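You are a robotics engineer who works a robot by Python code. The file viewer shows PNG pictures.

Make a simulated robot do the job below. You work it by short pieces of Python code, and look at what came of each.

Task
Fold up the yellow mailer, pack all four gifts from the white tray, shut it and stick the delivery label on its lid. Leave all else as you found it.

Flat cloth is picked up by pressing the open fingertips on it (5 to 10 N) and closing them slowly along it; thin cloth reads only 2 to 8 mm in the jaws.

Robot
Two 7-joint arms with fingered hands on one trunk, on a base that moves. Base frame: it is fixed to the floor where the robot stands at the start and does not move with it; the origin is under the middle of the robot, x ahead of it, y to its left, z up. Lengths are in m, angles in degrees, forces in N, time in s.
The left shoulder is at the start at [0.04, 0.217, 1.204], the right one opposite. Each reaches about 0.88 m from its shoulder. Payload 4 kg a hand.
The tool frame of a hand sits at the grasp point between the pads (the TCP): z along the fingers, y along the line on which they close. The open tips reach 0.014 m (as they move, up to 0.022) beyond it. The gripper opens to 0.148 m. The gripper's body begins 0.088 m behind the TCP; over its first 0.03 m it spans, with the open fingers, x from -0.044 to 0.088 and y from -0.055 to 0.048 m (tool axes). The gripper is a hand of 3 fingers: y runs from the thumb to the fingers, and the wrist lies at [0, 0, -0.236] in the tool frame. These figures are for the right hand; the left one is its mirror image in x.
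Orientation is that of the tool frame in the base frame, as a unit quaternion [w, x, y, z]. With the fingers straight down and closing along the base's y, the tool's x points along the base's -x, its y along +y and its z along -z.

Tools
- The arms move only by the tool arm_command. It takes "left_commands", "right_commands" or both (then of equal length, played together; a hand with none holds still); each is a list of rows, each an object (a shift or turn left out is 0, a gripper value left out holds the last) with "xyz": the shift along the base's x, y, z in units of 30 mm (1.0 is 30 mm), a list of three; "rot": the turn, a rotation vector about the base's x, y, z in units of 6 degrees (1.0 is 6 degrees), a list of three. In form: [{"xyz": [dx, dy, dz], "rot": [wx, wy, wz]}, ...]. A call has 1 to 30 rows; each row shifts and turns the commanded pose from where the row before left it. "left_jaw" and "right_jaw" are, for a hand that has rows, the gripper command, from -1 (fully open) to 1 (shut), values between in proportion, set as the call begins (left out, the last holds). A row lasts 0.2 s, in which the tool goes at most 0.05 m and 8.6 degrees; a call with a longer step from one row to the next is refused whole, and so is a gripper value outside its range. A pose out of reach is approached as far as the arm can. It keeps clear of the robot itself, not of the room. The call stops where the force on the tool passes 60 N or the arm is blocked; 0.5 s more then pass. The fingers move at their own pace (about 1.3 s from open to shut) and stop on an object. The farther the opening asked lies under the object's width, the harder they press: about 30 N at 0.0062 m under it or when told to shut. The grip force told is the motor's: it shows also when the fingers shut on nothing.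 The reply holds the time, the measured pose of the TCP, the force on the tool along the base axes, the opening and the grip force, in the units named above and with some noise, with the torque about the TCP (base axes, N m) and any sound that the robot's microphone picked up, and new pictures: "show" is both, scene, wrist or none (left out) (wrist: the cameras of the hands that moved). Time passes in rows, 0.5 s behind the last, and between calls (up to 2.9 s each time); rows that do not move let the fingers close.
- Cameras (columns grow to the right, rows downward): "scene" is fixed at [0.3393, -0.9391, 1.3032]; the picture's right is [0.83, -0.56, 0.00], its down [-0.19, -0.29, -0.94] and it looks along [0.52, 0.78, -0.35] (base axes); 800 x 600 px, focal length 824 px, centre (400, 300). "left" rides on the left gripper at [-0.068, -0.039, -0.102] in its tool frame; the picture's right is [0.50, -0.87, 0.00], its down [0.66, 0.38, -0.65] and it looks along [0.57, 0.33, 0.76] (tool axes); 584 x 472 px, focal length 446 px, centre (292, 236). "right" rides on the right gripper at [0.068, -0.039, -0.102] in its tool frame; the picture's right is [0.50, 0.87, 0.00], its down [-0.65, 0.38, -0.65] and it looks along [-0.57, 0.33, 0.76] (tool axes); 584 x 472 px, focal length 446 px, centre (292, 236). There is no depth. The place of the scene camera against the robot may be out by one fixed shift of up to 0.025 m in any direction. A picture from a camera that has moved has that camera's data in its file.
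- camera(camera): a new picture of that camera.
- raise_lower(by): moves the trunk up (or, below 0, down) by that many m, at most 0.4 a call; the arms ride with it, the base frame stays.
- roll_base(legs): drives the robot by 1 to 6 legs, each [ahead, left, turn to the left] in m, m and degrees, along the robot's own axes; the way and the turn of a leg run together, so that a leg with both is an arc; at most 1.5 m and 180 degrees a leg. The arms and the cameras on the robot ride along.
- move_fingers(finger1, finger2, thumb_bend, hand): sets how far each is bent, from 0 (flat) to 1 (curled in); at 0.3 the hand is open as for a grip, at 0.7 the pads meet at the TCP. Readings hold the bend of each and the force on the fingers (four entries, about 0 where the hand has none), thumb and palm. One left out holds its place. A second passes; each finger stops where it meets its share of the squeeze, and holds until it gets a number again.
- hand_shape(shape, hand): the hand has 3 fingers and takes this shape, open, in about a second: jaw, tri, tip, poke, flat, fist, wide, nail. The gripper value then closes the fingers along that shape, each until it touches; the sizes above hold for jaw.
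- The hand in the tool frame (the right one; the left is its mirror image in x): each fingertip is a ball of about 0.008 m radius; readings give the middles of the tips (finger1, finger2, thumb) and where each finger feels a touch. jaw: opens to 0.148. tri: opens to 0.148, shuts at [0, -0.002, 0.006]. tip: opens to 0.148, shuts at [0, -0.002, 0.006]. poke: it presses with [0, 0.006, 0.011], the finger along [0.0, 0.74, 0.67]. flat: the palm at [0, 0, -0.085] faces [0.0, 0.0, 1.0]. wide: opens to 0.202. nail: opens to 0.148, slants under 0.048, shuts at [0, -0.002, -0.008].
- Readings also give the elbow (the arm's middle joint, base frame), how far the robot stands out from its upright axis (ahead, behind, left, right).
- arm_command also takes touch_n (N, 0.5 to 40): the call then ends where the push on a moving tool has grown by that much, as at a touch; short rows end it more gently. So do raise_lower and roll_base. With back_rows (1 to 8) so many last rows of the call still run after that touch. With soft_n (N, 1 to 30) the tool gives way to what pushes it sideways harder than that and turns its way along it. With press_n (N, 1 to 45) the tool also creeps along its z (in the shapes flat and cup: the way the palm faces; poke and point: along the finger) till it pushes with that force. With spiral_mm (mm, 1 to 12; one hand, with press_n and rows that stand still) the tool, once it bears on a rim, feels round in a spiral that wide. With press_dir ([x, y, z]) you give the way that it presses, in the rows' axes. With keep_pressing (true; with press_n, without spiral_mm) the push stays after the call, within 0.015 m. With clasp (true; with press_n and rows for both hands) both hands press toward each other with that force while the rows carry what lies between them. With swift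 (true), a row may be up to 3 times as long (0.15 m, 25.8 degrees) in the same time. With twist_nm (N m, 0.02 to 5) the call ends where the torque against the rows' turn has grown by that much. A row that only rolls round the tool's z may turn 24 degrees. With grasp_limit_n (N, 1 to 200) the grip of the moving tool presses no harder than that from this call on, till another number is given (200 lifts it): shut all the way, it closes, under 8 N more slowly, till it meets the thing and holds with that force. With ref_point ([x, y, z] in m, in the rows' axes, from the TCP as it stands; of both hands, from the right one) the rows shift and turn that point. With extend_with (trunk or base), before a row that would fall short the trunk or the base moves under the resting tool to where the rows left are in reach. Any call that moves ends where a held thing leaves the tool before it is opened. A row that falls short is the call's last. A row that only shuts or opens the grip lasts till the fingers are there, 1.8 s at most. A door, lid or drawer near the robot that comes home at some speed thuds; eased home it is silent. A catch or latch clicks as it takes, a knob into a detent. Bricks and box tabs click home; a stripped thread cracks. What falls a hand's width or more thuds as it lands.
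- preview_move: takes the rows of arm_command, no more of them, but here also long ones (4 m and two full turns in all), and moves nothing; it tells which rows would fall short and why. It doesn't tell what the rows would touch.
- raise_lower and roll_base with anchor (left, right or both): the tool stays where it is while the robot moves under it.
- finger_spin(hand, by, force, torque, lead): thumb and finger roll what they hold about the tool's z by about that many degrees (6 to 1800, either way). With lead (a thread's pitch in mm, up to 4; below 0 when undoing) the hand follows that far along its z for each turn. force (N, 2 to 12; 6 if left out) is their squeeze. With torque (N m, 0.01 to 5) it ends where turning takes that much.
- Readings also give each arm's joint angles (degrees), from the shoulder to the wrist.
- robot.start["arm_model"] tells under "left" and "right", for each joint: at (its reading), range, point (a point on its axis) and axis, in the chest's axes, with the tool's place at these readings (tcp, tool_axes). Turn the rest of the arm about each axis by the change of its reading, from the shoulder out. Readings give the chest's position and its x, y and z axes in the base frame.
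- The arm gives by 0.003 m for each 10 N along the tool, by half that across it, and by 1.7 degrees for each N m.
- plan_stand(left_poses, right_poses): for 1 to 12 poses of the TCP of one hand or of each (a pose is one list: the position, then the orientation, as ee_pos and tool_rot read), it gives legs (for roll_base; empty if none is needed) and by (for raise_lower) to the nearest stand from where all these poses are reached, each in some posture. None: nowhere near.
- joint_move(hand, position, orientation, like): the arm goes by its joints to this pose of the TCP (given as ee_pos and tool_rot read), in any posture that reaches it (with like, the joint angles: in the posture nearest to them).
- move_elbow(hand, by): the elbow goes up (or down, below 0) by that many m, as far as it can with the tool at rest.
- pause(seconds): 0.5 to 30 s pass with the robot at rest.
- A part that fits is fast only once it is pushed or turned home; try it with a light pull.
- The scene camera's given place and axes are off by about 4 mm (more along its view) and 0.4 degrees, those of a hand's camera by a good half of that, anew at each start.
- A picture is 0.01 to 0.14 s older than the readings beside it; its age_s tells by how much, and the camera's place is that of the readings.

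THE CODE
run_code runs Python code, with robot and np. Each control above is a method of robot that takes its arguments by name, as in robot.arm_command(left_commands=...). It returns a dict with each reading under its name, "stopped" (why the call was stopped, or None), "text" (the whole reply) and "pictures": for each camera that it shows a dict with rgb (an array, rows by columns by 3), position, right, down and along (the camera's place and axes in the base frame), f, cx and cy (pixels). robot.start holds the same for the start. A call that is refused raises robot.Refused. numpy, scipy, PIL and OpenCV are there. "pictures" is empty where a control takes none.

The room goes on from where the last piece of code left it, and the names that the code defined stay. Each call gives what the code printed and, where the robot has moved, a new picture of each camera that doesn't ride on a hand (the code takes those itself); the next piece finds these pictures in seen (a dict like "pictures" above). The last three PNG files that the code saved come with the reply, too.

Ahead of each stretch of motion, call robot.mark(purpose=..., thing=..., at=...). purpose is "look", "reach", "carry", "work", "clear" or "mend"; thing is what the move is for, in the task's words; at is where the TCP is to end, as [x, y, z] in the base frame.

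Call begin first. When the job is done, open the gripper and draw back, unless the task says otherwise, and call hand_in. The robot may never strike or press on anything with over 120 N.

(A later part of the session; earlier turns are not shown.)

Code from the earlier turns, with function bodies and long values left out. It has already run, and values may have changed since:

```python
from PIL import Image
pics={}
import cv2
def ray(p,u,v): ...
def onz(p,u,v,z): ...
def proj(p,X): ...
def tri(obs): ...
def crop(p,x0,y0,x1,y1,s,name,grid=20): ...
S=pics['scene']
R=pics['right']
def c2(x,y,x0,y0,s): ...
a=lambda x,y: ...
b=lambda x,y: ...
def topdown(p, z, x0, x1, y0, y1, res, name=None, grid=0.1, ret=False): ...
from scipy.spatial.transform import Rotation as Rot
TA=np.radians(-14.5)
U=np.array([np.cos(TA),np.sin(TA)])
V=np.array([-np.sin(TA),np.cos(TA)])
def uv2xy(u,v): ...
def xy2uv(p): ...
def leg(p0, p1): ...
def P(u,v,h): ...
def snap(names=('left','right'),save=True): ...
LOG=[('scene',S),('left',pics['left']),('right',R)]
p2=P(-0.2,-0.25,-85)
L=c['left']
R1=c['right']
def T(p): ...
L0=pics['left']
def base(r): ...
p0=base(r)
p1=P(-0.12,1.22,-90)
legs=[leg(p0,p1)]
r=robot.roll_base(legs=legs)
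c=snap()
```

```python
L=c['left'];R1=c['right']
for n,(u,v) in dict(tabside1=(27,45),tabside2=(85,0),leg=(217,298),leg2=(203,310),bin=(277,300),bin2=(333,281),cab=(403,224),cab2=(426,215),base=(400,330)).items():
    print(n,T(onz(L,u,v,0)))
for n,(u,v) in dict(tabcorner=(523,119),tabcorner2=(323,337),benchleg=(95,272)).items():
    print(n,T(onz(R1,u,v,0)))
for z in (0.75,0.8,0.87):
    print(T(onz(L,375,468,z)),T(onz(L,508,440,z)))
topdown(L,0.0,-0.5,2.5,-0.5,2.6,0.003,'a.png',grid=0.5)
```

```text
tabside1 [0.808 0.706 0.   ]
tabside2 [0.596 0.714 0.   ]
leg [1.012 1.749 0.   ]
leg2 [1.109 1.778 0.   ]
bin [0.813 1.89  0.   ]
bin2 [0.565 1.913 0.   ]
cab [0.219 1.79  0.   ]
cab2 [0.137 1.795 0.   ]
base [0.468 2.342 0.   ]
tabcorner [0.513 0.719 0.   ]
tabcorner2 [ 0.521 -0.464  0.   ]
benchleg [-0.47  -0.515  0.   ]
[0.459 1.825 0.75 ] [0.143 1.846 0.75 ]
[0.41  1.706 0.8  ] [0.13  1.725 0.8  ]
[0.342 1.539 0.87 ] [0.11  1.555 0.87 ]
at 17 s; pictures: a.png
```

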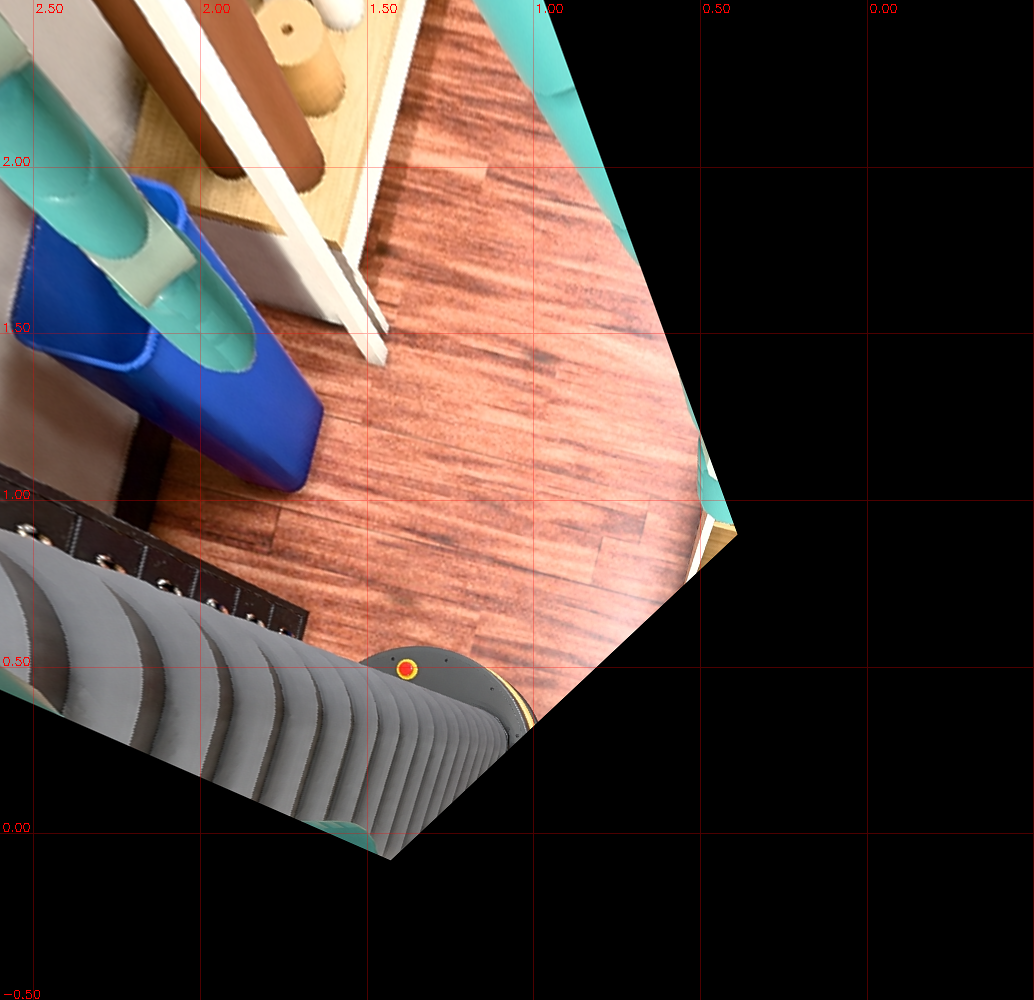

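```python
p0=base(r);p1=P(0.16,1.36,-90);p2=P(1.15,1.35,-90);p3=P(1.6,1.2,-120)
legs=[leg(p0,p1),leg(p1,p2),leg(p2,p3)];print(legs,p3)
robot.mark(purpose='reach',thing='yellow mailer (drive round the table)',at=[float(p3[0])-0.3,float(p3[1])-0.3,1.12])
r=robot.roll_base(legs=legs);print(r['text'])
c=snap();print(xy2uv(np.array(base(r))))
```

```text
[[-0.1234, 0.2484, 2.3], [0.01, 0.99, 0.0], [0.0287, 0.4789, -30.0]] (np.float64(1.8494922294703022), np.float64(0.761169161966623), np.float64(-134.5))
clock: 26.8
left_ee_pos: [1.6539, 0.3323, 1.1025]
left_tool_rot: [0.001, 0.93, 0.369, 0.001]
left_ft_force: [0.0, -0.1, -0.6]
left_wrist_torque: [-0.02, 0.0, -0.01]
left_opening: 0.1479
left_grasp_force: 0.0
left_shape: jaw
left_bend: [0.3, 0.3, 0.3]
left_finger forces: [0.1, 0.0, 0.0, 0.0, 0.1, 0.0]
left_fingertips: [[-0.0709, 0.0416, 0.0068], [0.0709, 0.0415, 0.0058], [0.0002, -0.0826, 0.0058]]
left_joint angles: [104.8, 40.2, -83.1, 115.5, -115.8, 123.9, -55.7]
left_elbow: [1.9016, 0.2053, 1.284]
right_ee_pos: [1.4032, 0.6389, 1.1188]
right_tool_rot: [0.0, 0.929, 0.369, 0.001]
right_ft_force: [0.7, 0.1, 0.5]
right_wrist_torque: [0.03, 0.02, -0.02]
right_opening: 0.1481
right_grasp_force: 0.1
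right_shape: jaw
right_bend: [0.3, 0.3, 0.3]
right_finger forces: [0.1, 0.0, 0.1, 0.1, 0.0, 0.1]
right_fingertips: [[0.0716, 0.04, 0.0061], [-0.0714, 0.0409, 0.0056], [-0.0003, -0.0824, 0.0054]]
right_joint angles: [100.6, 48.9, -72.3, 120.6, -122.9, 138.1, 113.3]
right_elbow: [1.306, 0.88, 1.2596]
trunk travel left (down, up): [-0.375, 0.131]
robot x, y, heading: [1.846, 0.7448, -136.9]
stands out: [0.514, 0.276, 0.493, 0.547]
chest position: [1.8405, 0.7405, 1.2028]
chest axes: [[-0.7274, -0.6862, -0.004], [0.6862, -0.7274, 0.0019], [-0.0042, -0.0014, 1.0]]
stops so far: 1
[1.60071752 1.18327785]
at 27 s; pictures: scene, left.png, right.png
```

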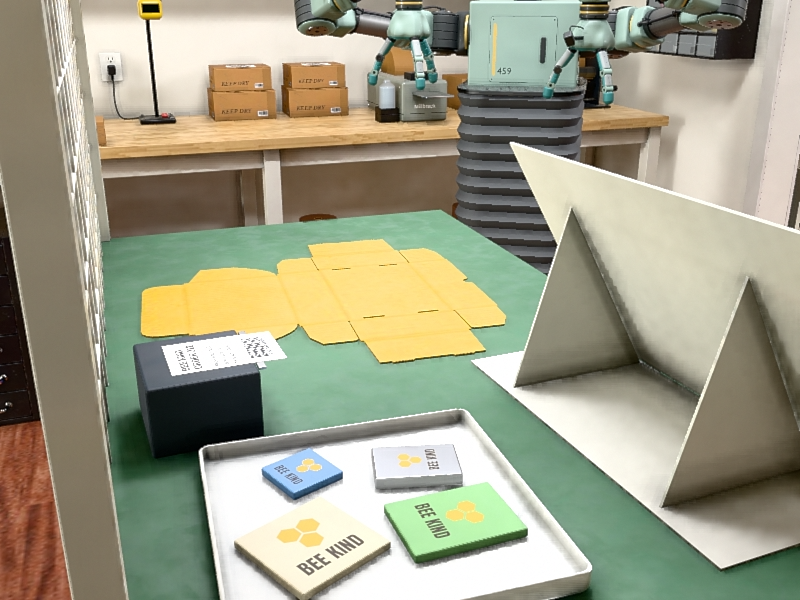

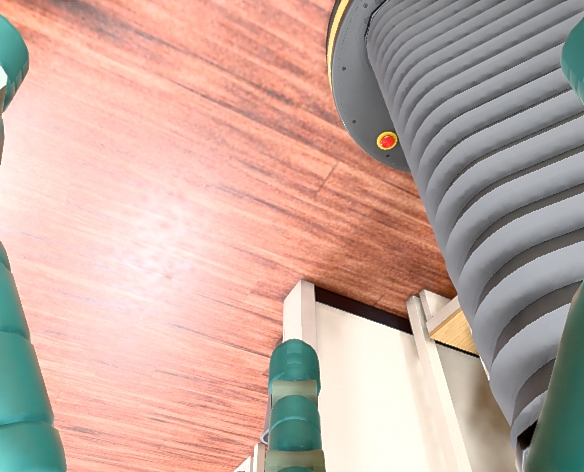

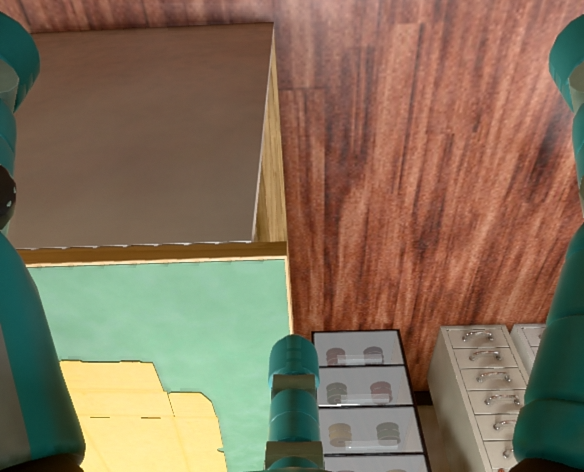

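```python
R2=c['right'];L2=c['left']
crop(R2,0,230,330,472,3.5,'a.png')
crop(seen['scene'],280,0,800,300,2.2,'b.png')
print('corner top',tri([(S,441,210),(R2,287,258)]), T(tri([(S,441,210),(R2,287,258)])[0]))
print('floor',T(onz(R2,274,22,0)),T(onz(R2,313,332,0)),T(onz(R2,398,330,0)),T(onz(R2,441,326,0)))
print('wall',T(onz(L2,303,280,0)),T(onz(L2,410,318,0)))
for n,(u,v) in dict(b1=(473,361),b2=(721,569),g1=(516,386),g2=(662,506),in1=(638,362),in2=(700,396)).items(): print(n,T(onz(S,u,v,0.88)))
for n,(u,v) in dict(top1=(511,143),top2=(800,234),gt1=(571,208),gt2=(750,278)).items():
    print(n,[T(onz(S,u,v,z)).tolist() for z in (1.05,1.1,1.12,1.15,1.2)])
```

```text
corner top (array([1.33170486, 0.40168359, 0.87974521]), [[-2.3, 0.6], [4.4, 1.7]]) [1.189 0.722 0.88 ]
floor [1.146 0.72  0.   ] [ 1.235 -0.57   0.   ] [ 1.61  -0.572  0.   ] [ 1.796 -0.552  0.   ]
wall [2.553 1.33  0.   ] [2.545 1.843 0.   ]
b1 [0.952 0.016 0.88 ]
b2 [ 0.976 -0.405  0.88 ]
g1 [ 0.97  -0.064  0.88 ]
g2 [ 0.984 -0.319  0.88 ]
in1 [ 1.141 -0.054  0.88 ]
in2 [ 1.154 -0.154  0.88 ]
top1 [[1.242, 0.513, 1.05], [1.108, 0.249, 1.1], [1.055, 0.144, 1.12], [0.974, -0.015, 1.15], [0.84, -0.279, 1.2]]
top2 [[1.28, -0.131, 1.05], [1.139, -0.268, 1.1], [1.082, -0.323, 1.12], [0.997, -0.405, 1.15], [0.856, -0.542, 1.2]]
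gt1 [[1.099, 0.058, 1.05], [0.993, -0.116, 1.1], [0.951, -0.186, 1.12], [0.888, -0.29, 1.15], [0.782, -0.465, 1.2]]
gt2 [[1.12, -0.236, 1.05], [1.01, -0.352, 1.1], [0.966, -0.399, 1.12], [0.9, -0.468, 1.15], [0.79, -0.585, 1.2]]
at 27 s; pictures: a.png, b.png
```

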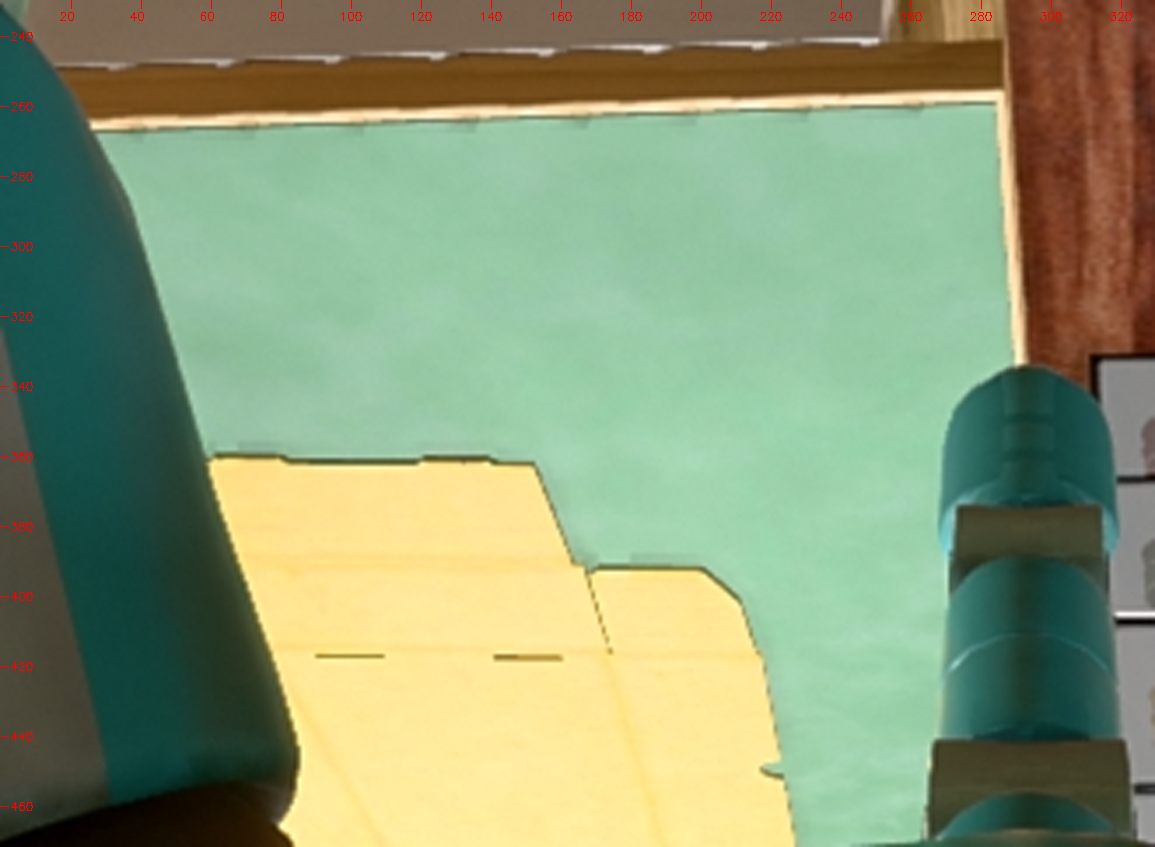

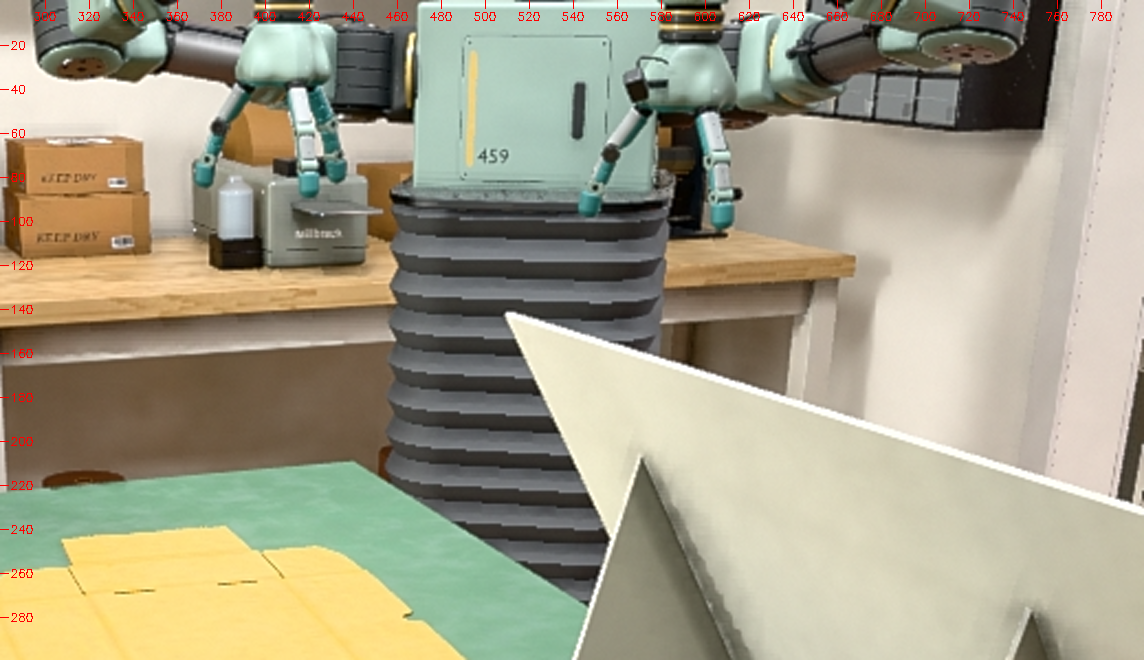

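```python
p0=base(r);p1=P(1.62,0.7,-165);p2=P(1.50,0.36,-180)
legs=[leg(p0,p1),leg(p1,p2)];print(legs,p2)
robot.mark(purpose='reach',thing='yellow mailer',at=[1.15,0.1,1.12])
r=robot.roll_base(legs=legs);print(r['text'])
c=snap();print(xy2uv(np.array(base(r))))
```

```text
[[0.2769, 0.4103, -42.6], [0.1638, 0.3223, -15.0]] (np.float64(1.5423582620267604), np.float64(-0.02703685554554336), np.float64(-194.5))
clock: 32.4
left_ee_pos: [1.1024, -0.0923, 1.1021]
left_tool_rot: [0.001, 0.993, -0.12, 0.0]
left_ft_force: [0.0, -0.4, 0.1]
left_wrist_torque: [-0.03, 0.0, 0.01]
left_opening: 0.1479
left_grasp_force: 0.1
left_shape: jaw
left_bend: [0.3, 0.3, 0.3]
left_finger forces: [0.1, 0.0, 0.0, 0.1, 0.0, 0.0]
left_fingertips: [[-0.0709, 0.0416, 0.0068], [0.0709, 0.0415, 0.0058], [0.0002, -0.0826, 0.0058]]
left_joint angles: [104.8, 40.2, -83.1, 115.5, -115.8, 123.9, -55.7]
left_elbow: [1.1281, -0.3676, 1.2847]
right_ee_pos: [1.2259, 0.2849, 1.118]
right_tool_rot: [0.001, 0.992, -0.122, 0.001]
right_ft_force: [0.0, -0.1, 0.1]
right_wrist_torque: [-0.03, -0.03, -0.03]
right_opening: 0.1481
right_grasp_force: 0.0
right_shape: jaw
right_bend: [0.3, 0.3, 0.3]
right_finger forces: [0.0, 0.0, 0.0, 0.1, 0.1, 0.0]
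right_fingertips: [[0.0716, 0.04, 0.0061], [-0.0714, 0.0409, 0.0056], [-0.0003, -0.0824, 0.0054]]
right_joint angles: [100.6, 48.9, -72.3, 120.6, -122.9, 138.1, 113.3]
right_elbow: [1.3745, 0.502, 1.2612]
trunk travel left (down, up): [-0.375, 0.131]
robot x, y, heading: [1.5521, -0.0295, 166.1]
stands out: [0.514, 0.276, 0.495, 0.545]
chest position: [1.5468, -0.0291, 1.2032]
chest axes: [[-0.97, 0.2432, -0.004], [-0.2432, -0.97, 0.0006], [-0.0038, 0.0015, 1.0]]
stops so far: 1
[1.51004816 0.36005445]
at 32 s; pictures: scene, left.png, right.png
```

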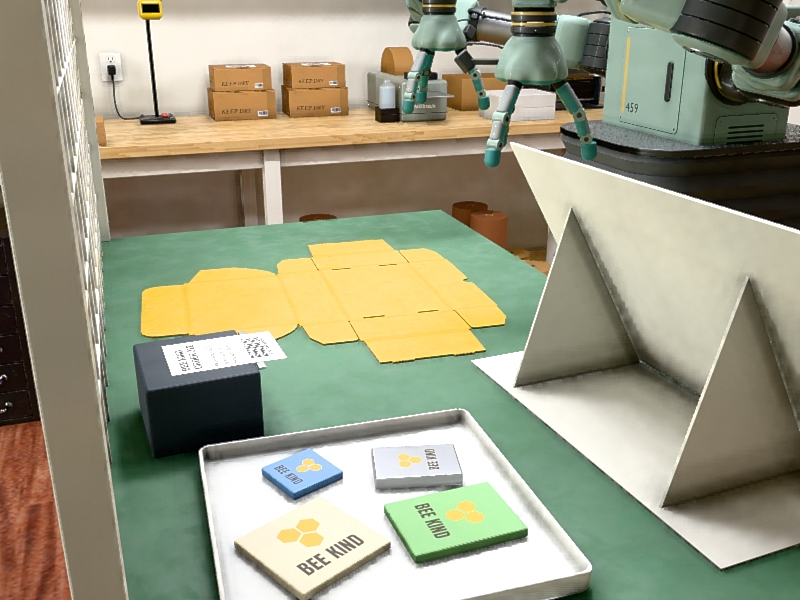

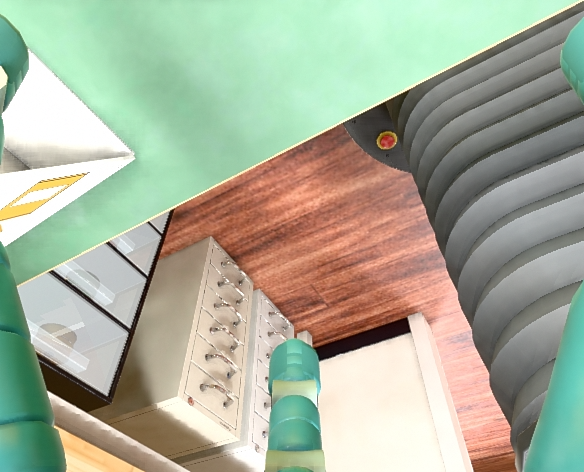

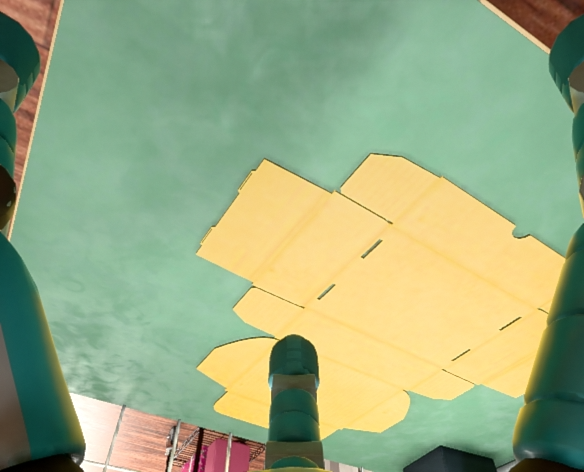

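```python
R3=c['right'];L3=c['left']
crop(R3,180,140,400,340,5,'a.png',grid=10)
crop(R3,340,140,584,440,4,'b.png',grid=10)
crop(R3,180,300,440,472,4.5,'c.png',grid=10)
```

```text
at 32 s; pictures: a.png, b.png, c.png
```

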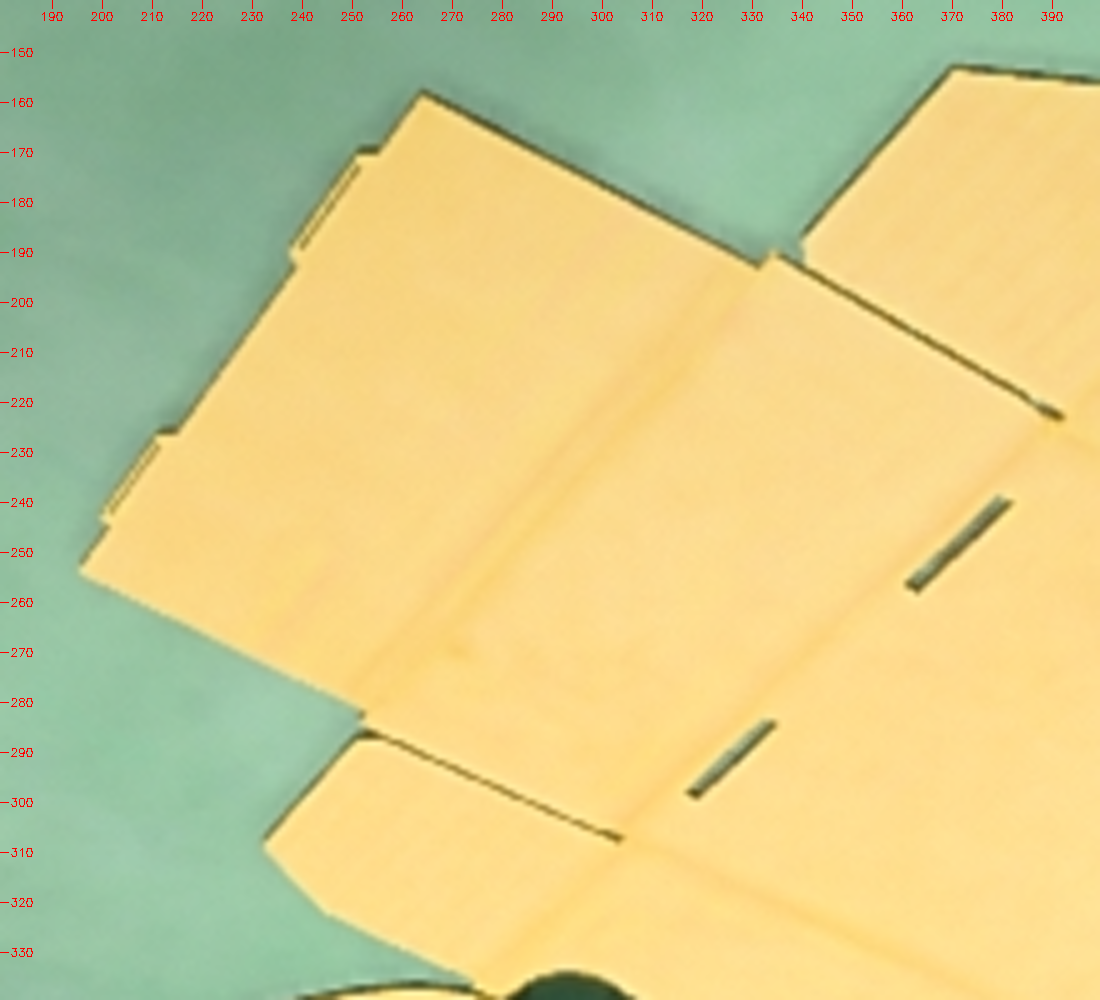

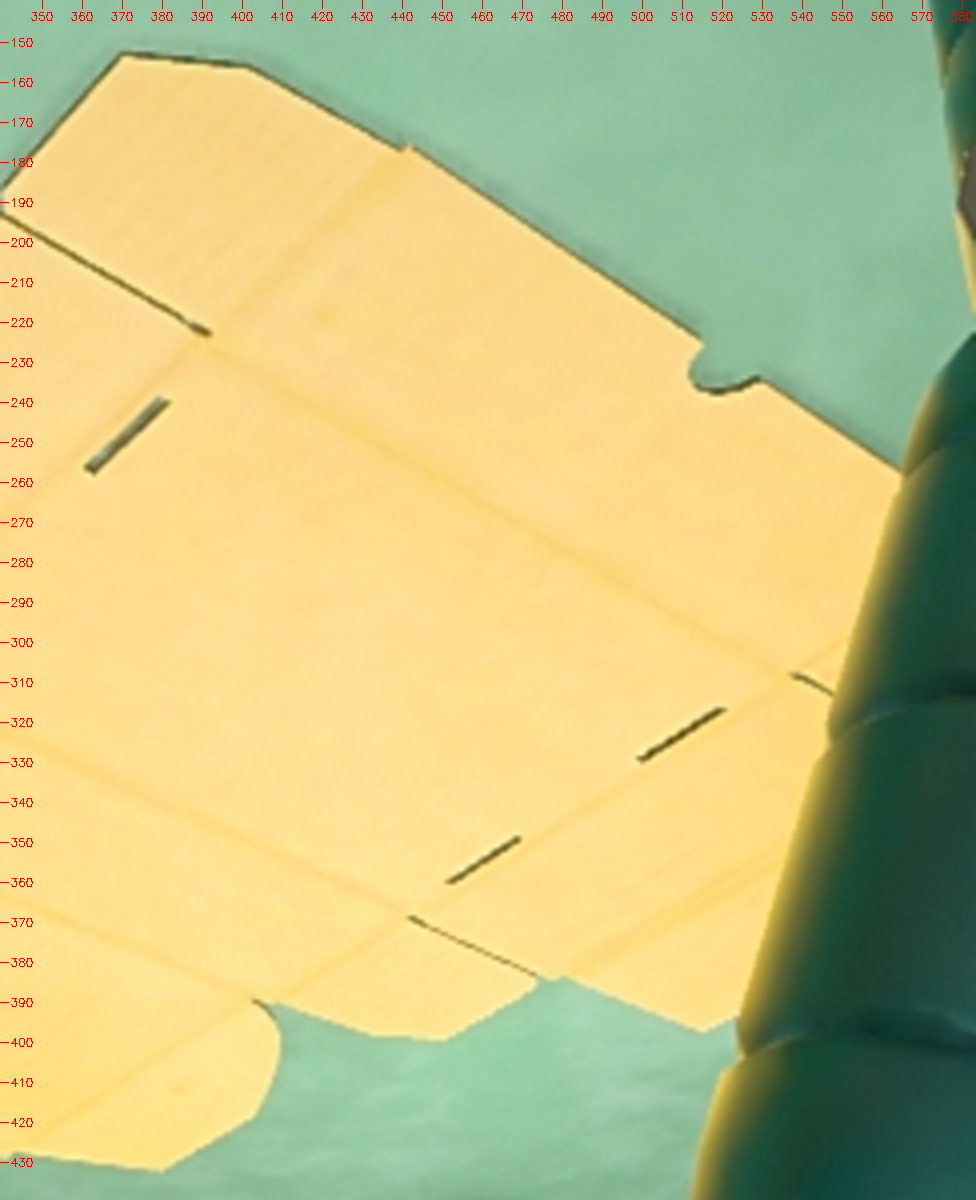

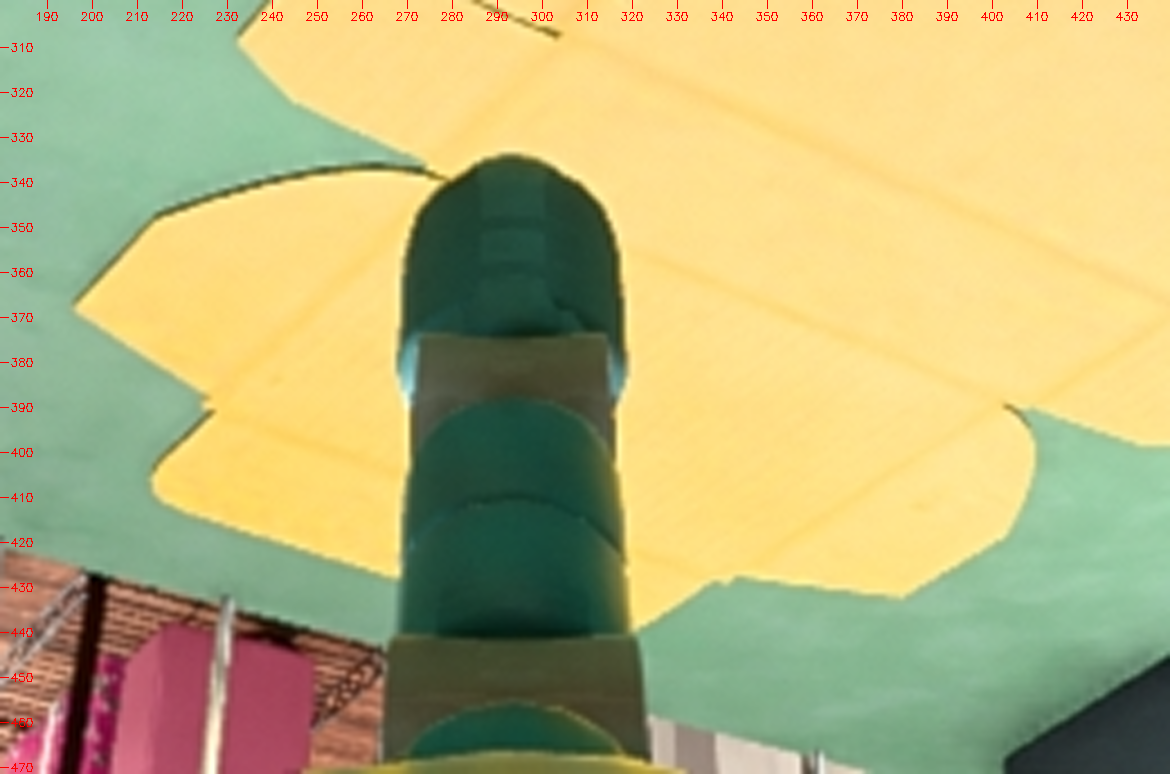

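```python
def Rq(q): return Rot.from_quat([q[1],q[2],q[3],q[0]]).as_matrix()
def tips(r,h): return np.array(r[h+'_ee_pos'])+np.array(r[h+'_fingertips'])@Rq(r[h+'_tool_rot']).T
S3=seen['scene']
im=cv2.resize(S3['rgb'][0:200,380:640],None,fx=4,fy=4,interpolation=cv2.INTER_CUBIC).copy()
for h in ('left','right'):
    t=tips(r,h);uv=proj(S3,t);print(h,t,uv)
    for (u,v),X in zip(uv,t):
        rad=0.008*S3['f']/((X-S3['position'])@S3['along'])
        cv2.circle(im,(int((u-380+.5)*4),int((v+.5)*4)),int(rad*4),(255,0,0),1)
Image.fromarray(im).save('a.png')
```

```text
left [[ 1.02362972 -0.11582659  1.09536559]
 [ 1.16137178 -0.14950606  1.0963994 ]
 [ 1.12226923 -0.01213713  1.09613609]] [[485.90104798 163.4956877 ]
 [580.8817911  155.7739078 ]
 [493.20768418 144.19350428]]
right [[1.28568468 0.22872974 1.11212939]
 [1.14672732 0.26250663 1.11231202]
 [1.24558423 0.36490502 1.11245583]] [[477.40434618 107.06718009]
 [402.13271492 110.65721068]
 [415.36721762 100.61742414]]
at 32 s; pictures: a.png
```

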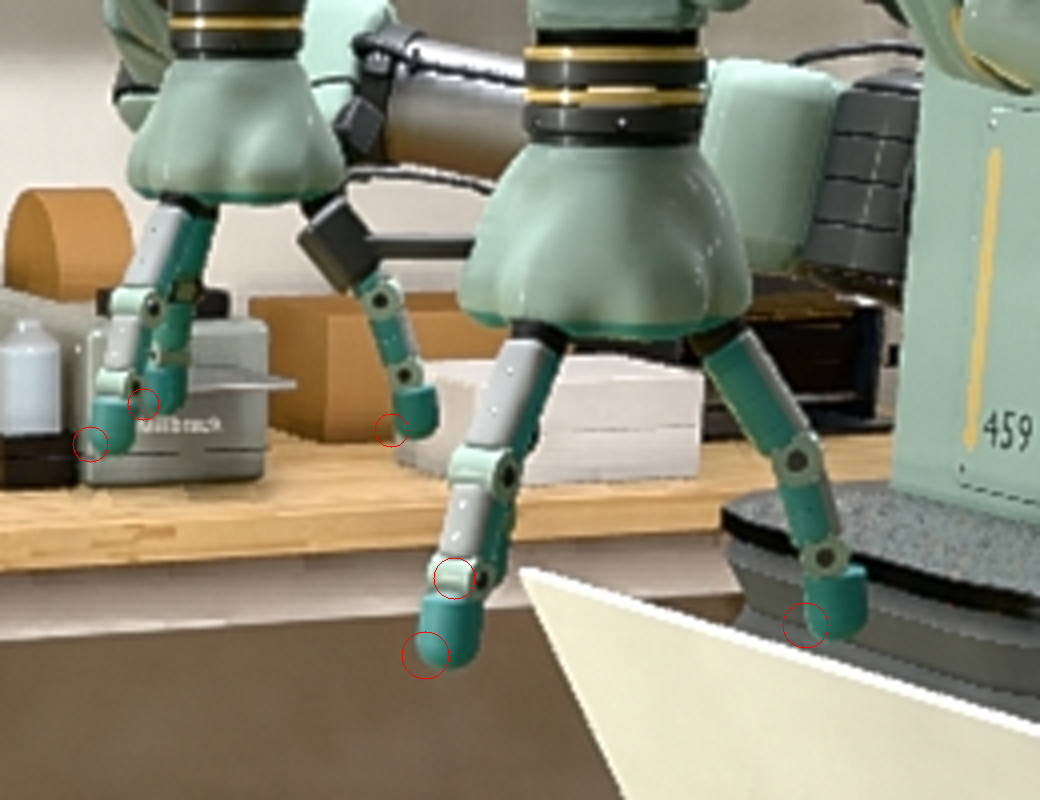

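```python
from scipy.optimize import least_squares
A=lambda x,y:c2(x,y,120,220,3)
B0=lambda x,y:c2(x,y,80,120,2.5)
B2=lambda x,y:c2(x,y,0,230,3.5)
Ba=lambda x,y:c2(x,y,180,140,5);Bb=lambda x,y:c2(x,y,340,140,4);Bc=lambda x,y:c2(x,y,180,300,4.5)
views={'S':S,'R0':R,'R2':R2,'R3':R3,'L3':L3}
OB={
'innerRF':{'S':A(790,58),'R2':B2(535,463),'R3':Ba(422,93)},
'innerRB':{'S':A(564,75),'R3':Ba(80,570),'R0':B0(781,873)},
'slitRF':{'S':A(866,127),'R2':B2(611,655),'R3':Ba(1063,417)},
'slitRB':{'S':A(596,150),'R3':Ba(623,839)},
'slitLF':{'S':A(1002,270),'R3':Bb(791,674),'R0':B0(258,751)},
'slitLB':{'S':A(686,303),'R3':Bb(409,917),'R0':B0(427,663)},
'slotRF1':{'S':A(830,133),'R2':B2(563,658),'R3':Ba(1006,500)},
'slotRF2':{'S':A(777,137),'R2':B2(494,657),'R3':Ba(911,588)},
'slotRB1':{'S':A(691,145),'R2':B2(385,656),'R3':Ba(772,723),'R0':B0(611,821)},
'slotRB2':{'S':A(636,149),'R2':B2(316,656),'R3':Ba(690,795),'R0':B0(641,810)},
'slotLF1':{'S':A(954,271),'R3':Bb(723,709)},
'slotLF2':{'S':A(894,276),'R3':Bb(639,761)},
'slotLB1':{'S':A(793,287),'R3':Bb(520,838),'R0':B0(370,699)},
'slotLB2':{'S':A(730,293),'R3':Bb(447,883),'R0':B0(406,681)},
'innerLB':{'S':A(781,427),'R3':Bb(703,1031),'R0':B0(216,555)},
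'innerLF':{'S':A(1097,389),'R0':B0(65,655)},
'earRF':{'S':A(912,85),'R2':B2(704,568),'R3':Ba(953,69)},
'earLB':{'S':A(611,371),'R3':Bb(444,1040),'R0':B0(400,577)},
'earLF':{'S':A(1154,311),'R0':B0(120,737)},
'notchR':{'S':A(1042,176),'R2':B2(783,763),'R3':Bb(704,343)},
'notchL':{'S':A(1043,186),'R3':Bb(759,379),'R0':B0(339,843)},
'dustR':{'S':A(240,151),'R3':Bc(75,309),'R0':B0(958,741)},
'lab1':{'S':A(501,412),'R0':B0(130,436)},'lab2':{'S':A(446,334),'R0':B0(307,523)},'lab3':{'S':A(156,467),'R0':B0(305,250)},'lab4':{'S':A(124,378),'R0':B0(498,367)},
'corner':{'S':(441,210),'R2':B2(999,101)},
}
tl=tips(r,'left');tr=tips(r,'right')
F=lambda x,y:c2(x,y,380,0,4)
FIX=[(tl[0]+[0,0,-0.008],F(449,670)),(tl[1]+[0,0,-0.008],F(838,639)),(tr[0]+[0,0,-0.008],F(417,437)),(tr[1]+[0,0,-0.008],F(113,454)),(tr[2]+[0,0,-0.008],F(166,414))]
def adj(p,dt,dr,local=False):
    M=np.stack([p['right'],p['down'],p['along']],1)
    if local: M2=M@Rot.from_rotvec(dr).as_matrix();pos=p['position']+M@dt
    else: M2=Rot.from_rotvec(dr).as_matrix()@M;pos=p['position']+dt
    q=dict(p);q.update(position=pos,right=M2[:,0],down=M2[:,1],along=M2[:,2]);return q
names=list(OB);X0=np.array([tri([(views[k],*v) for k,v in OB[n].items()])[0] for n in names])
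flat=[i for i,n in enumerate(names) if n.startswith('sl')]
def cams(x):
    o={'S':adj(S,x[0:3],x[3:6])}
    for i,k in enumerate(['R0','R2','R3']):
        o[k]=adj(adj(views[k],x[6:9],x[9:12],True),x[12+6*i:15+6*i],x[15+6*i:18+6*i])
    return o
def res(x):
    C=cams(x);X=x[31:].reshape(-1,3);e=[]
    for n,p in zip(names,X):
        for k,v in OB[n].items(): e+=list((proj(C[k],p)-v)/0.6)
    for p,v in FIX: e+=list((proj(C['S'],p)-v)/1.0)
    e+=list(x[0:3]/0.012)+list(x[3:6]/0.005)+list(x[6:9]/0.002)+list(x[9:12]/0.003)
    for i in range(3): e+=list(x[12+6*i:15+6*i]/0.0007)+list(x[15+6*i:18+6*i]/0.002)
    e+=list((X[flat,2]-x[30])/0.0003)
    return np.array(e)
sol=least_squares(res,np.r_[np.zeros(30),0.88,X0.ravel()],loss='soft_l1')
x=sol.x;np.set_printoptions(precision=4,suppress=True,linewidth=150)
print(x[:31].round(4),np.sqrt(np.mean(res(x)**2)))
PT=dict(zip(names,x[31:].reshape(-1,3)))
for n in names: print(n,PT[n],np.r_[xy2uv(PT[n])],[np.round(proj(cams(x)[k],PT[n])-v,1).tolist() for k,v in OB[n].items()])
CAL={'scene':(x[0:3].copy(),x[3:6].copy(),False),'right':(x[6:9].copy(),x[9:12].copy(),True),'left':(np.zeros(3),np.zeros(3),True)}
```

```text
[-0.0103 -0.0002 -0.003  -0.0009 -0.0011  0.002  -0.0004  0.0015 -0.0004  0.0024 -0.0014 -0.002   0.0001  0.      0.0003 -0.0009 -0.0008  0.0015
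 -0.     -0.0001  0.0001  0.0006 -0.0001 -0.0008  0.0001  0.0001 -0.0002 -0.0001 -0.0005 -0.0002  0.8815] 1.1174069528996498
innerRF [1.0999 0.2765 0.8813] [0.9956 0.5431] [[-0.7, 0.2], [-0.1, 0.6], [0.0, -0.4]]
innerRB [0.9699 0.3179 0.8822] [0.8594 0.5506] [[0.2, -0.1], [0.1, -0.0], [0.5, -0.0]]
slitRF [1.0633 0.1383 0.8815] [0.9948 0.4002] [[0.1, -0.0], [0.3, -0.6], [-0.0, 0.3]]
slitRB [0.9189 0.1844 0.8815] [0.8435 0.4086] [[-0.0, 0.1], [-0.0, -0.0]]
slitLF [ 0.9932 -0.0776  0.8814] [0.981  0.1735] [[-0.4, -0.2], [0.3, 0.0], [0.1, 0.1]]
slitLB [ 0.8486 -0.0319  0.8814] [0.8296 0.1816] [[-0.0, -0.2], [0.2, 0.3], [0.1, 0.2]]
slotRF1 [1.0406 0.1405 0.8815] [0.9723 0.3966] [[-0.0, -0.0], [-0.0, -0.0], [0.0, -0.0]]
slotRF2 [1.0122 0.1499 0.8815] [0.9425 0.3986] [[0.0, 0.1], [0.2, -0.0], [-0.1, 0.1]]
slotRB1 [0.9657 0.1643 0.8815] [0.8938 0.4008] [[-0.3, 0.1], [-0.3, 0.2], [-0.1, -0.2], [-1.3, 0.4]]
slotRB2 [0.9379 0.174  0.8816] [0.8645 0.4033] [[0.1, 0.0], [0.0, -0.2], [0.2, -0.0], [0.5, -0.2]]
slotLF1 [ 0.9737 -0.0675  0.8815] [0.9596 0.1785] [[0.2, 0.0], [-0.2, 0.1]]
slotLF2 [ 0.9456 -0.0575  0.8816] [0.9299 0.1811] [[-0.2, 0.2], [0.1, -0.2]]
slotLB1 [ 0.8995 -0.0436  0.8815] [0.8818 0.183 ] [[0.4, 0.1], [-0.1, 0.1], [0.3, -0.1]]
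slotLB2 [ 0.8709 -0.0338  0.8815] [0.8517 0.1854] [[0.1, 0.1], [0.2, -0.0], [0.4, -0.0]]
innerLB [ 0.8124 -0.1699  0.8812] [0.829  0.0389] [[-0.0, 0.3], [-0.1, 0.1], [-0.1, 0.3]]
innerLF [ 0.942  -0.2117  0.8821] [0.965  0.0309] [[0.0, -0.0], [0.0, -0.0]]
earRF [1.1299 0.1891 0.8812] [1.0465 0.466 ] [[-0.1, 0.3], [-0.1, 0.6], [-0.1, -0.2]]
earLB [ 0.782  -0.0817  0.8815] [0.7775 0.1167] [[-0.5, -0.1], [-0.0, -0.3], [-0.5, 0.2]]
earLF [ 1.0189 -0.1577  0.8816] [1.0259 0.1024] [[-0.0, 0.1], [-0.0, 0.1]]
notchR [1.0944 0.0201 0.8812] [1.0545 0.2935] [[0.2, -0.3], [-0.4, -1.0], [0.2, 0.1]]
notchL [1.0885 0.0059 0.8836] [1.0524 0.2782] [[2.6, -1.9], [-3.7, 0.1], [-7.1, -0.5]]
dustR [0.7595 0.2875 0.8824] [0.6634 0.4685] [[0.5, -0.4], [-0.0, 0.1], [0.3, -0.7]]
lab1 [ 0.6558 -0.2413  0.9541] [ 0.6954 -0.0694] [[-0.1, 0.2], [-0.0, 0.2]]
lab2 [ 0.6704 -0.1672  0.9538] [0.6909 0.006 ] [[0.0, -0.1], [0.0, -0.1]]
lab3 [ 0.544  -0.2203  0.9551] [ 0.5818 -0.0771] [[0.0, -0.0], [0.0, -0.0]]
lab4 [ 0.5586 -0.1447  0.9548] [ 0.577  -0.0002] [[-0.1, 0.1], [-0.0, 0.1]]
corner [1.3239 0.4031 0.8771] [1.1807 0.7218] [[-0.6, 0.1], [0.2, 0.1]]
at 32 s; pictures: none, as the robot has not moved
```

```python
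O=np.mean([PT[k] for k in ('slitRF','slitRB','slitLF','slitLB')],0);O[2]=0
d=(PT['slitRB']+PT['slitLB']-PT['slitRF']-PT['slitLF']);e=(PT['slitLF']+PT['slitLB']-PT['slitRF']-PT['slitRB'])
WA=np.arctan2(d[1],d[0]);print(np.degrees(WA),np.degrees(np.arctan2(e[1],e[0]))-90+360)
WA=np.radians(162.1)
RW=Rot.from_rotvec([0,0,WA]).as_matrix()
def b2w(p): return (np.asarray(p,float)-O)@RW
def w2b(p): return np.asarray(p,float)@RW.T+O
def wcam(c,p):
    q=adj(p,*CAL[c]);q.update(position=b2w(q['position']),right=q['right']@RW,down=q['down']@RW,along=q['along']@RW);return q
for n in names: print(n,b2w(PT[n]))
print('robot',b2w([*base(r)[:2],0]),base(r)[2]-162.1)
SW=wcam('scene',S3);RW3=wcam('right',R3)
a=topdown(SW,0.8815,-0.26,0.42,-0.3,0.3,0.0006,'a.png',grid=0.05)
b=topdown(RW3,0.8815,-0.26,0.42,-0.3,0.3,0.0006,'b.png',grid=0.05)
```

```text
162.37857858633964 162.0051799471895
innerRF [-0.0683 -0.2567  0.8813]
innerRB [ 0.0681 -0.256   0.8822]
slitRF [-0.076  -0.1139  0.8815]
slitRB [ 0.0756 -0.1133  0.8815]
slitLF [-0.0756  0.1132  0.8814]
slitLB [0.076  0.1141 0.8814]
slotRF1 [-0.0537 -0.109   0.8815]
slotRF2 [-0.0238 -0.1093  0.8815]
slotRB1 [ 0.0249 -0.1086  0.8815]
slotRB2 [ 0.0543 -0.1093  0.8816]
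slotLF1 [-0.054   0.1095  0.8815]
slotLF2 [-0.0241  0.1087  0.8816]
slotLB1 [0.024  0.1095 0.8815]
slotLB2 [0.0542 0.109  0.8815]
innerLB [0.0681 0.2565 0.8812]
innerLF [-0.0681  0.2565  0.8821]
earRF [-0.1237 -0.1827  0.8812]
earLB [0.1241 0.1819 0.8815]
earLF [-0.1247  0.1815  0.8816]
notchR [-0.1419 -0.011   0.8812]
notchL [-0.1407  0.0044  0.8836]
dustR [ 0.2589 -0.1625  0.8824]
lab1 [0.1951 0.3726 0.9541]
lab2 [0.204  0.2976 0.9538]
lab3 [0.3079 0.387  0.9551]
lab4 [0.3173 0.3105 0.9548]
corner [-0.2425 -0.446   0.8771]
robot [-0.5927 -0.1044  0.    ] 4.0
at 32 s; pictures: a.png, b.png
```

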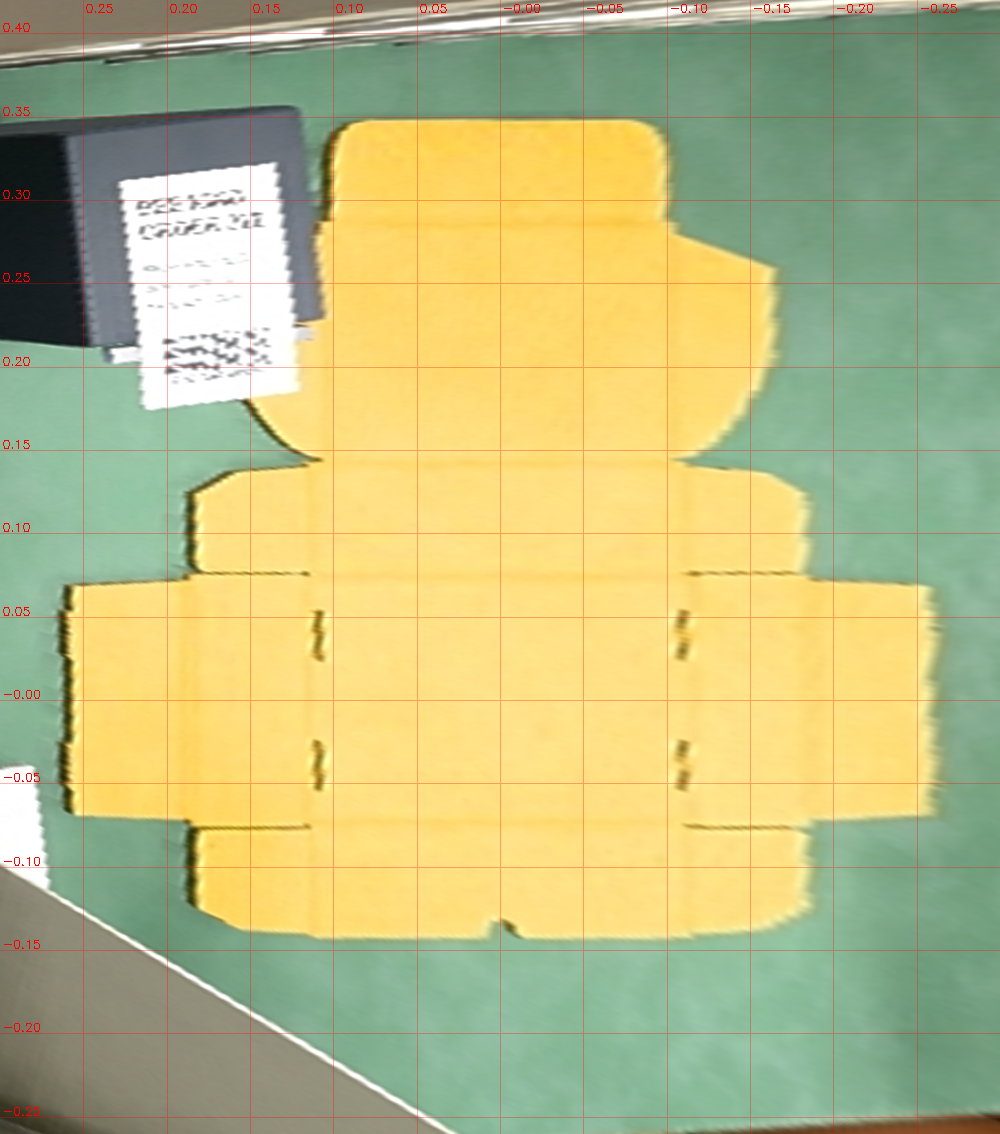

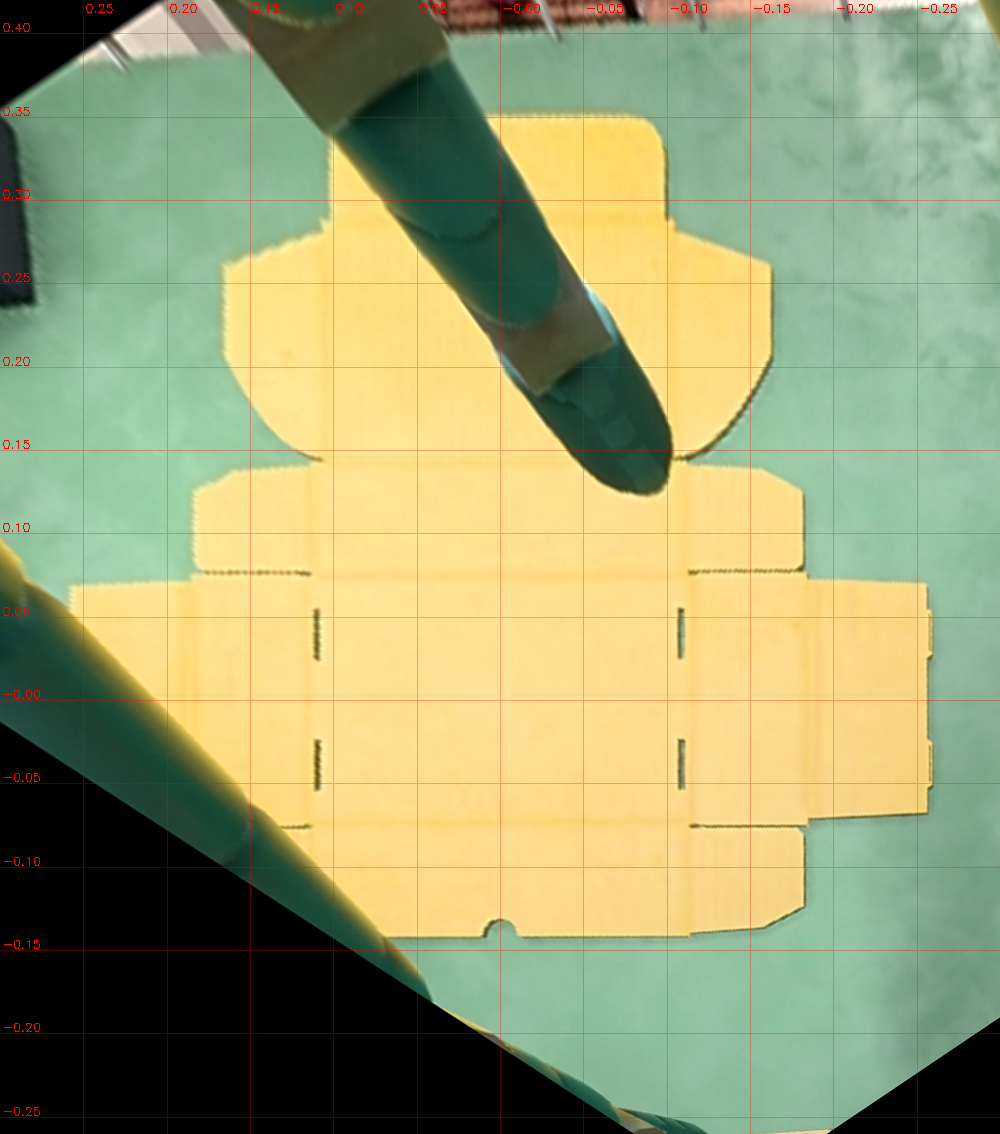

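```python
im=topdown(RW3,0.8815,-0.16,0.16,-0.28,0.0,0.0003,None,grid=0,ret=True).astype(float)
g=im[...,2];g=cv2.GaussianBlur(g,(0,0),2)
m=np.clip((g-100)*4,0,255).astype(np.uint8)
Image.fromarray(m).save('a.png')
ys=np.arange(0.0,-0.28,-0.0003);xs=np.arange(0.16,-0.16,-0.0003)
prof=g[(abs(xs)<0.018)].mean(0)
from scipy.signal import find_peaks
print('Y creases',ys[find_peaks(-prof,prominence=1.5)[0]])
prof=g[:,(ys<-0.02)&(ys>-0.09)].mean(1);print('X creases',xs[find_peaks(-prof,prominence=1.5)[0]])
LW3=wcam('left',L3);ZT=0.8797
print('front edge',onz(LW3,20,287,ZT),onz(LW3,578,2,ZT),onz(RW3,482,1,ZT),onz(RW3,548,52,ZT))
print('right edge',onz(RW3,61,2,ZT),onz(RW3,15,215,ZT))
print('sign',onz(LW3,133,156,ZT+.003),onz(LW3,30,52,ZT+.003),[onz(SW,u,v,ZT+.003) for u,v in ((473,361),(721,569),(516,386),(638,362))])
for z in (1.12,1.13,1.14,1.15): print(onz(SW,511,143,z),onz(SW,800,234,z))
print('board edge lower',onz(LW3,2,245,0.93),onz(LW3,2,245,0.95),onz(LW3,2,245,0.97))
print('printer',[onz(SW,u,v,0.952) for u,v in ((134,345),(235,331),(260,372),(146,391))])
print('tray',[onz(SW,u,v,0.905) for u,v in ((199,448),(464,408),(592,570))])
crop(L3,0,130,160,290,6,'b.png')
```

```text
Y creases [-0.027  -0.0942 -0.1152 -0.1839 -0.1902 -0.2487 -0.2565]
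X creases [ 0.0748  0.0271 -0.017  -0.0557 -0.0728 -0.0995 -0.1343 -0.1421]
front edge [-0.3029  0.4754  0.8797] [-0.265  -0.0777  0.8797] [-0.2586 -0.1956  0.8797] [-0.2627 -0.1276  0.8797]
right edge [-0.094  -0.4388  0.8797] [ 0.123  -0.4235  0.8797]
sign [-0.2273  0.2605  0.8827] [-0.1289  0.271   0.8827] [array([-0.0405,  0.287 ,  0.8827]), array([-0.0904,  0.6998,  0.8827]), array([-0.0637,  0.3637,  0.8827]), array([-0.2314,  0.3432,  0.8827])]
[-0.1326  0.157   1.12  ] [-0.1885  0.6127  1.12  ]
[-0.1091  0.2114  1.13  ] [-0.1618  0.6418  1.13  ]
[-0.0855  0.2658  1.14  ] [-0.1352  0.6709  1.14  ]
[-0.062   0.3202  1.15  ] [-0.1086  0.7     1.15  ]
board edge lower [-0.2298  0.383   0.93  ] [-0.2213  0.3593  0.95  ] [-0.2127  0.3356  0.97  ]
printer [array([0.3446, 0.2945, 0.952 ]), array([0.2387, 0.2841, 0.952 ]), array([0.2246, 0.3963, 0.952 ]), array([0.3317, 0.4091, 0.952 ])]
tray [array([0.2891, 0.4451, 0.905 ]), array([0.0261, 0.4371, 0.905 ]), array([0.0215, 0.6987, 0.905 ])]
at 32 s; pictures: a.png, b.png
```

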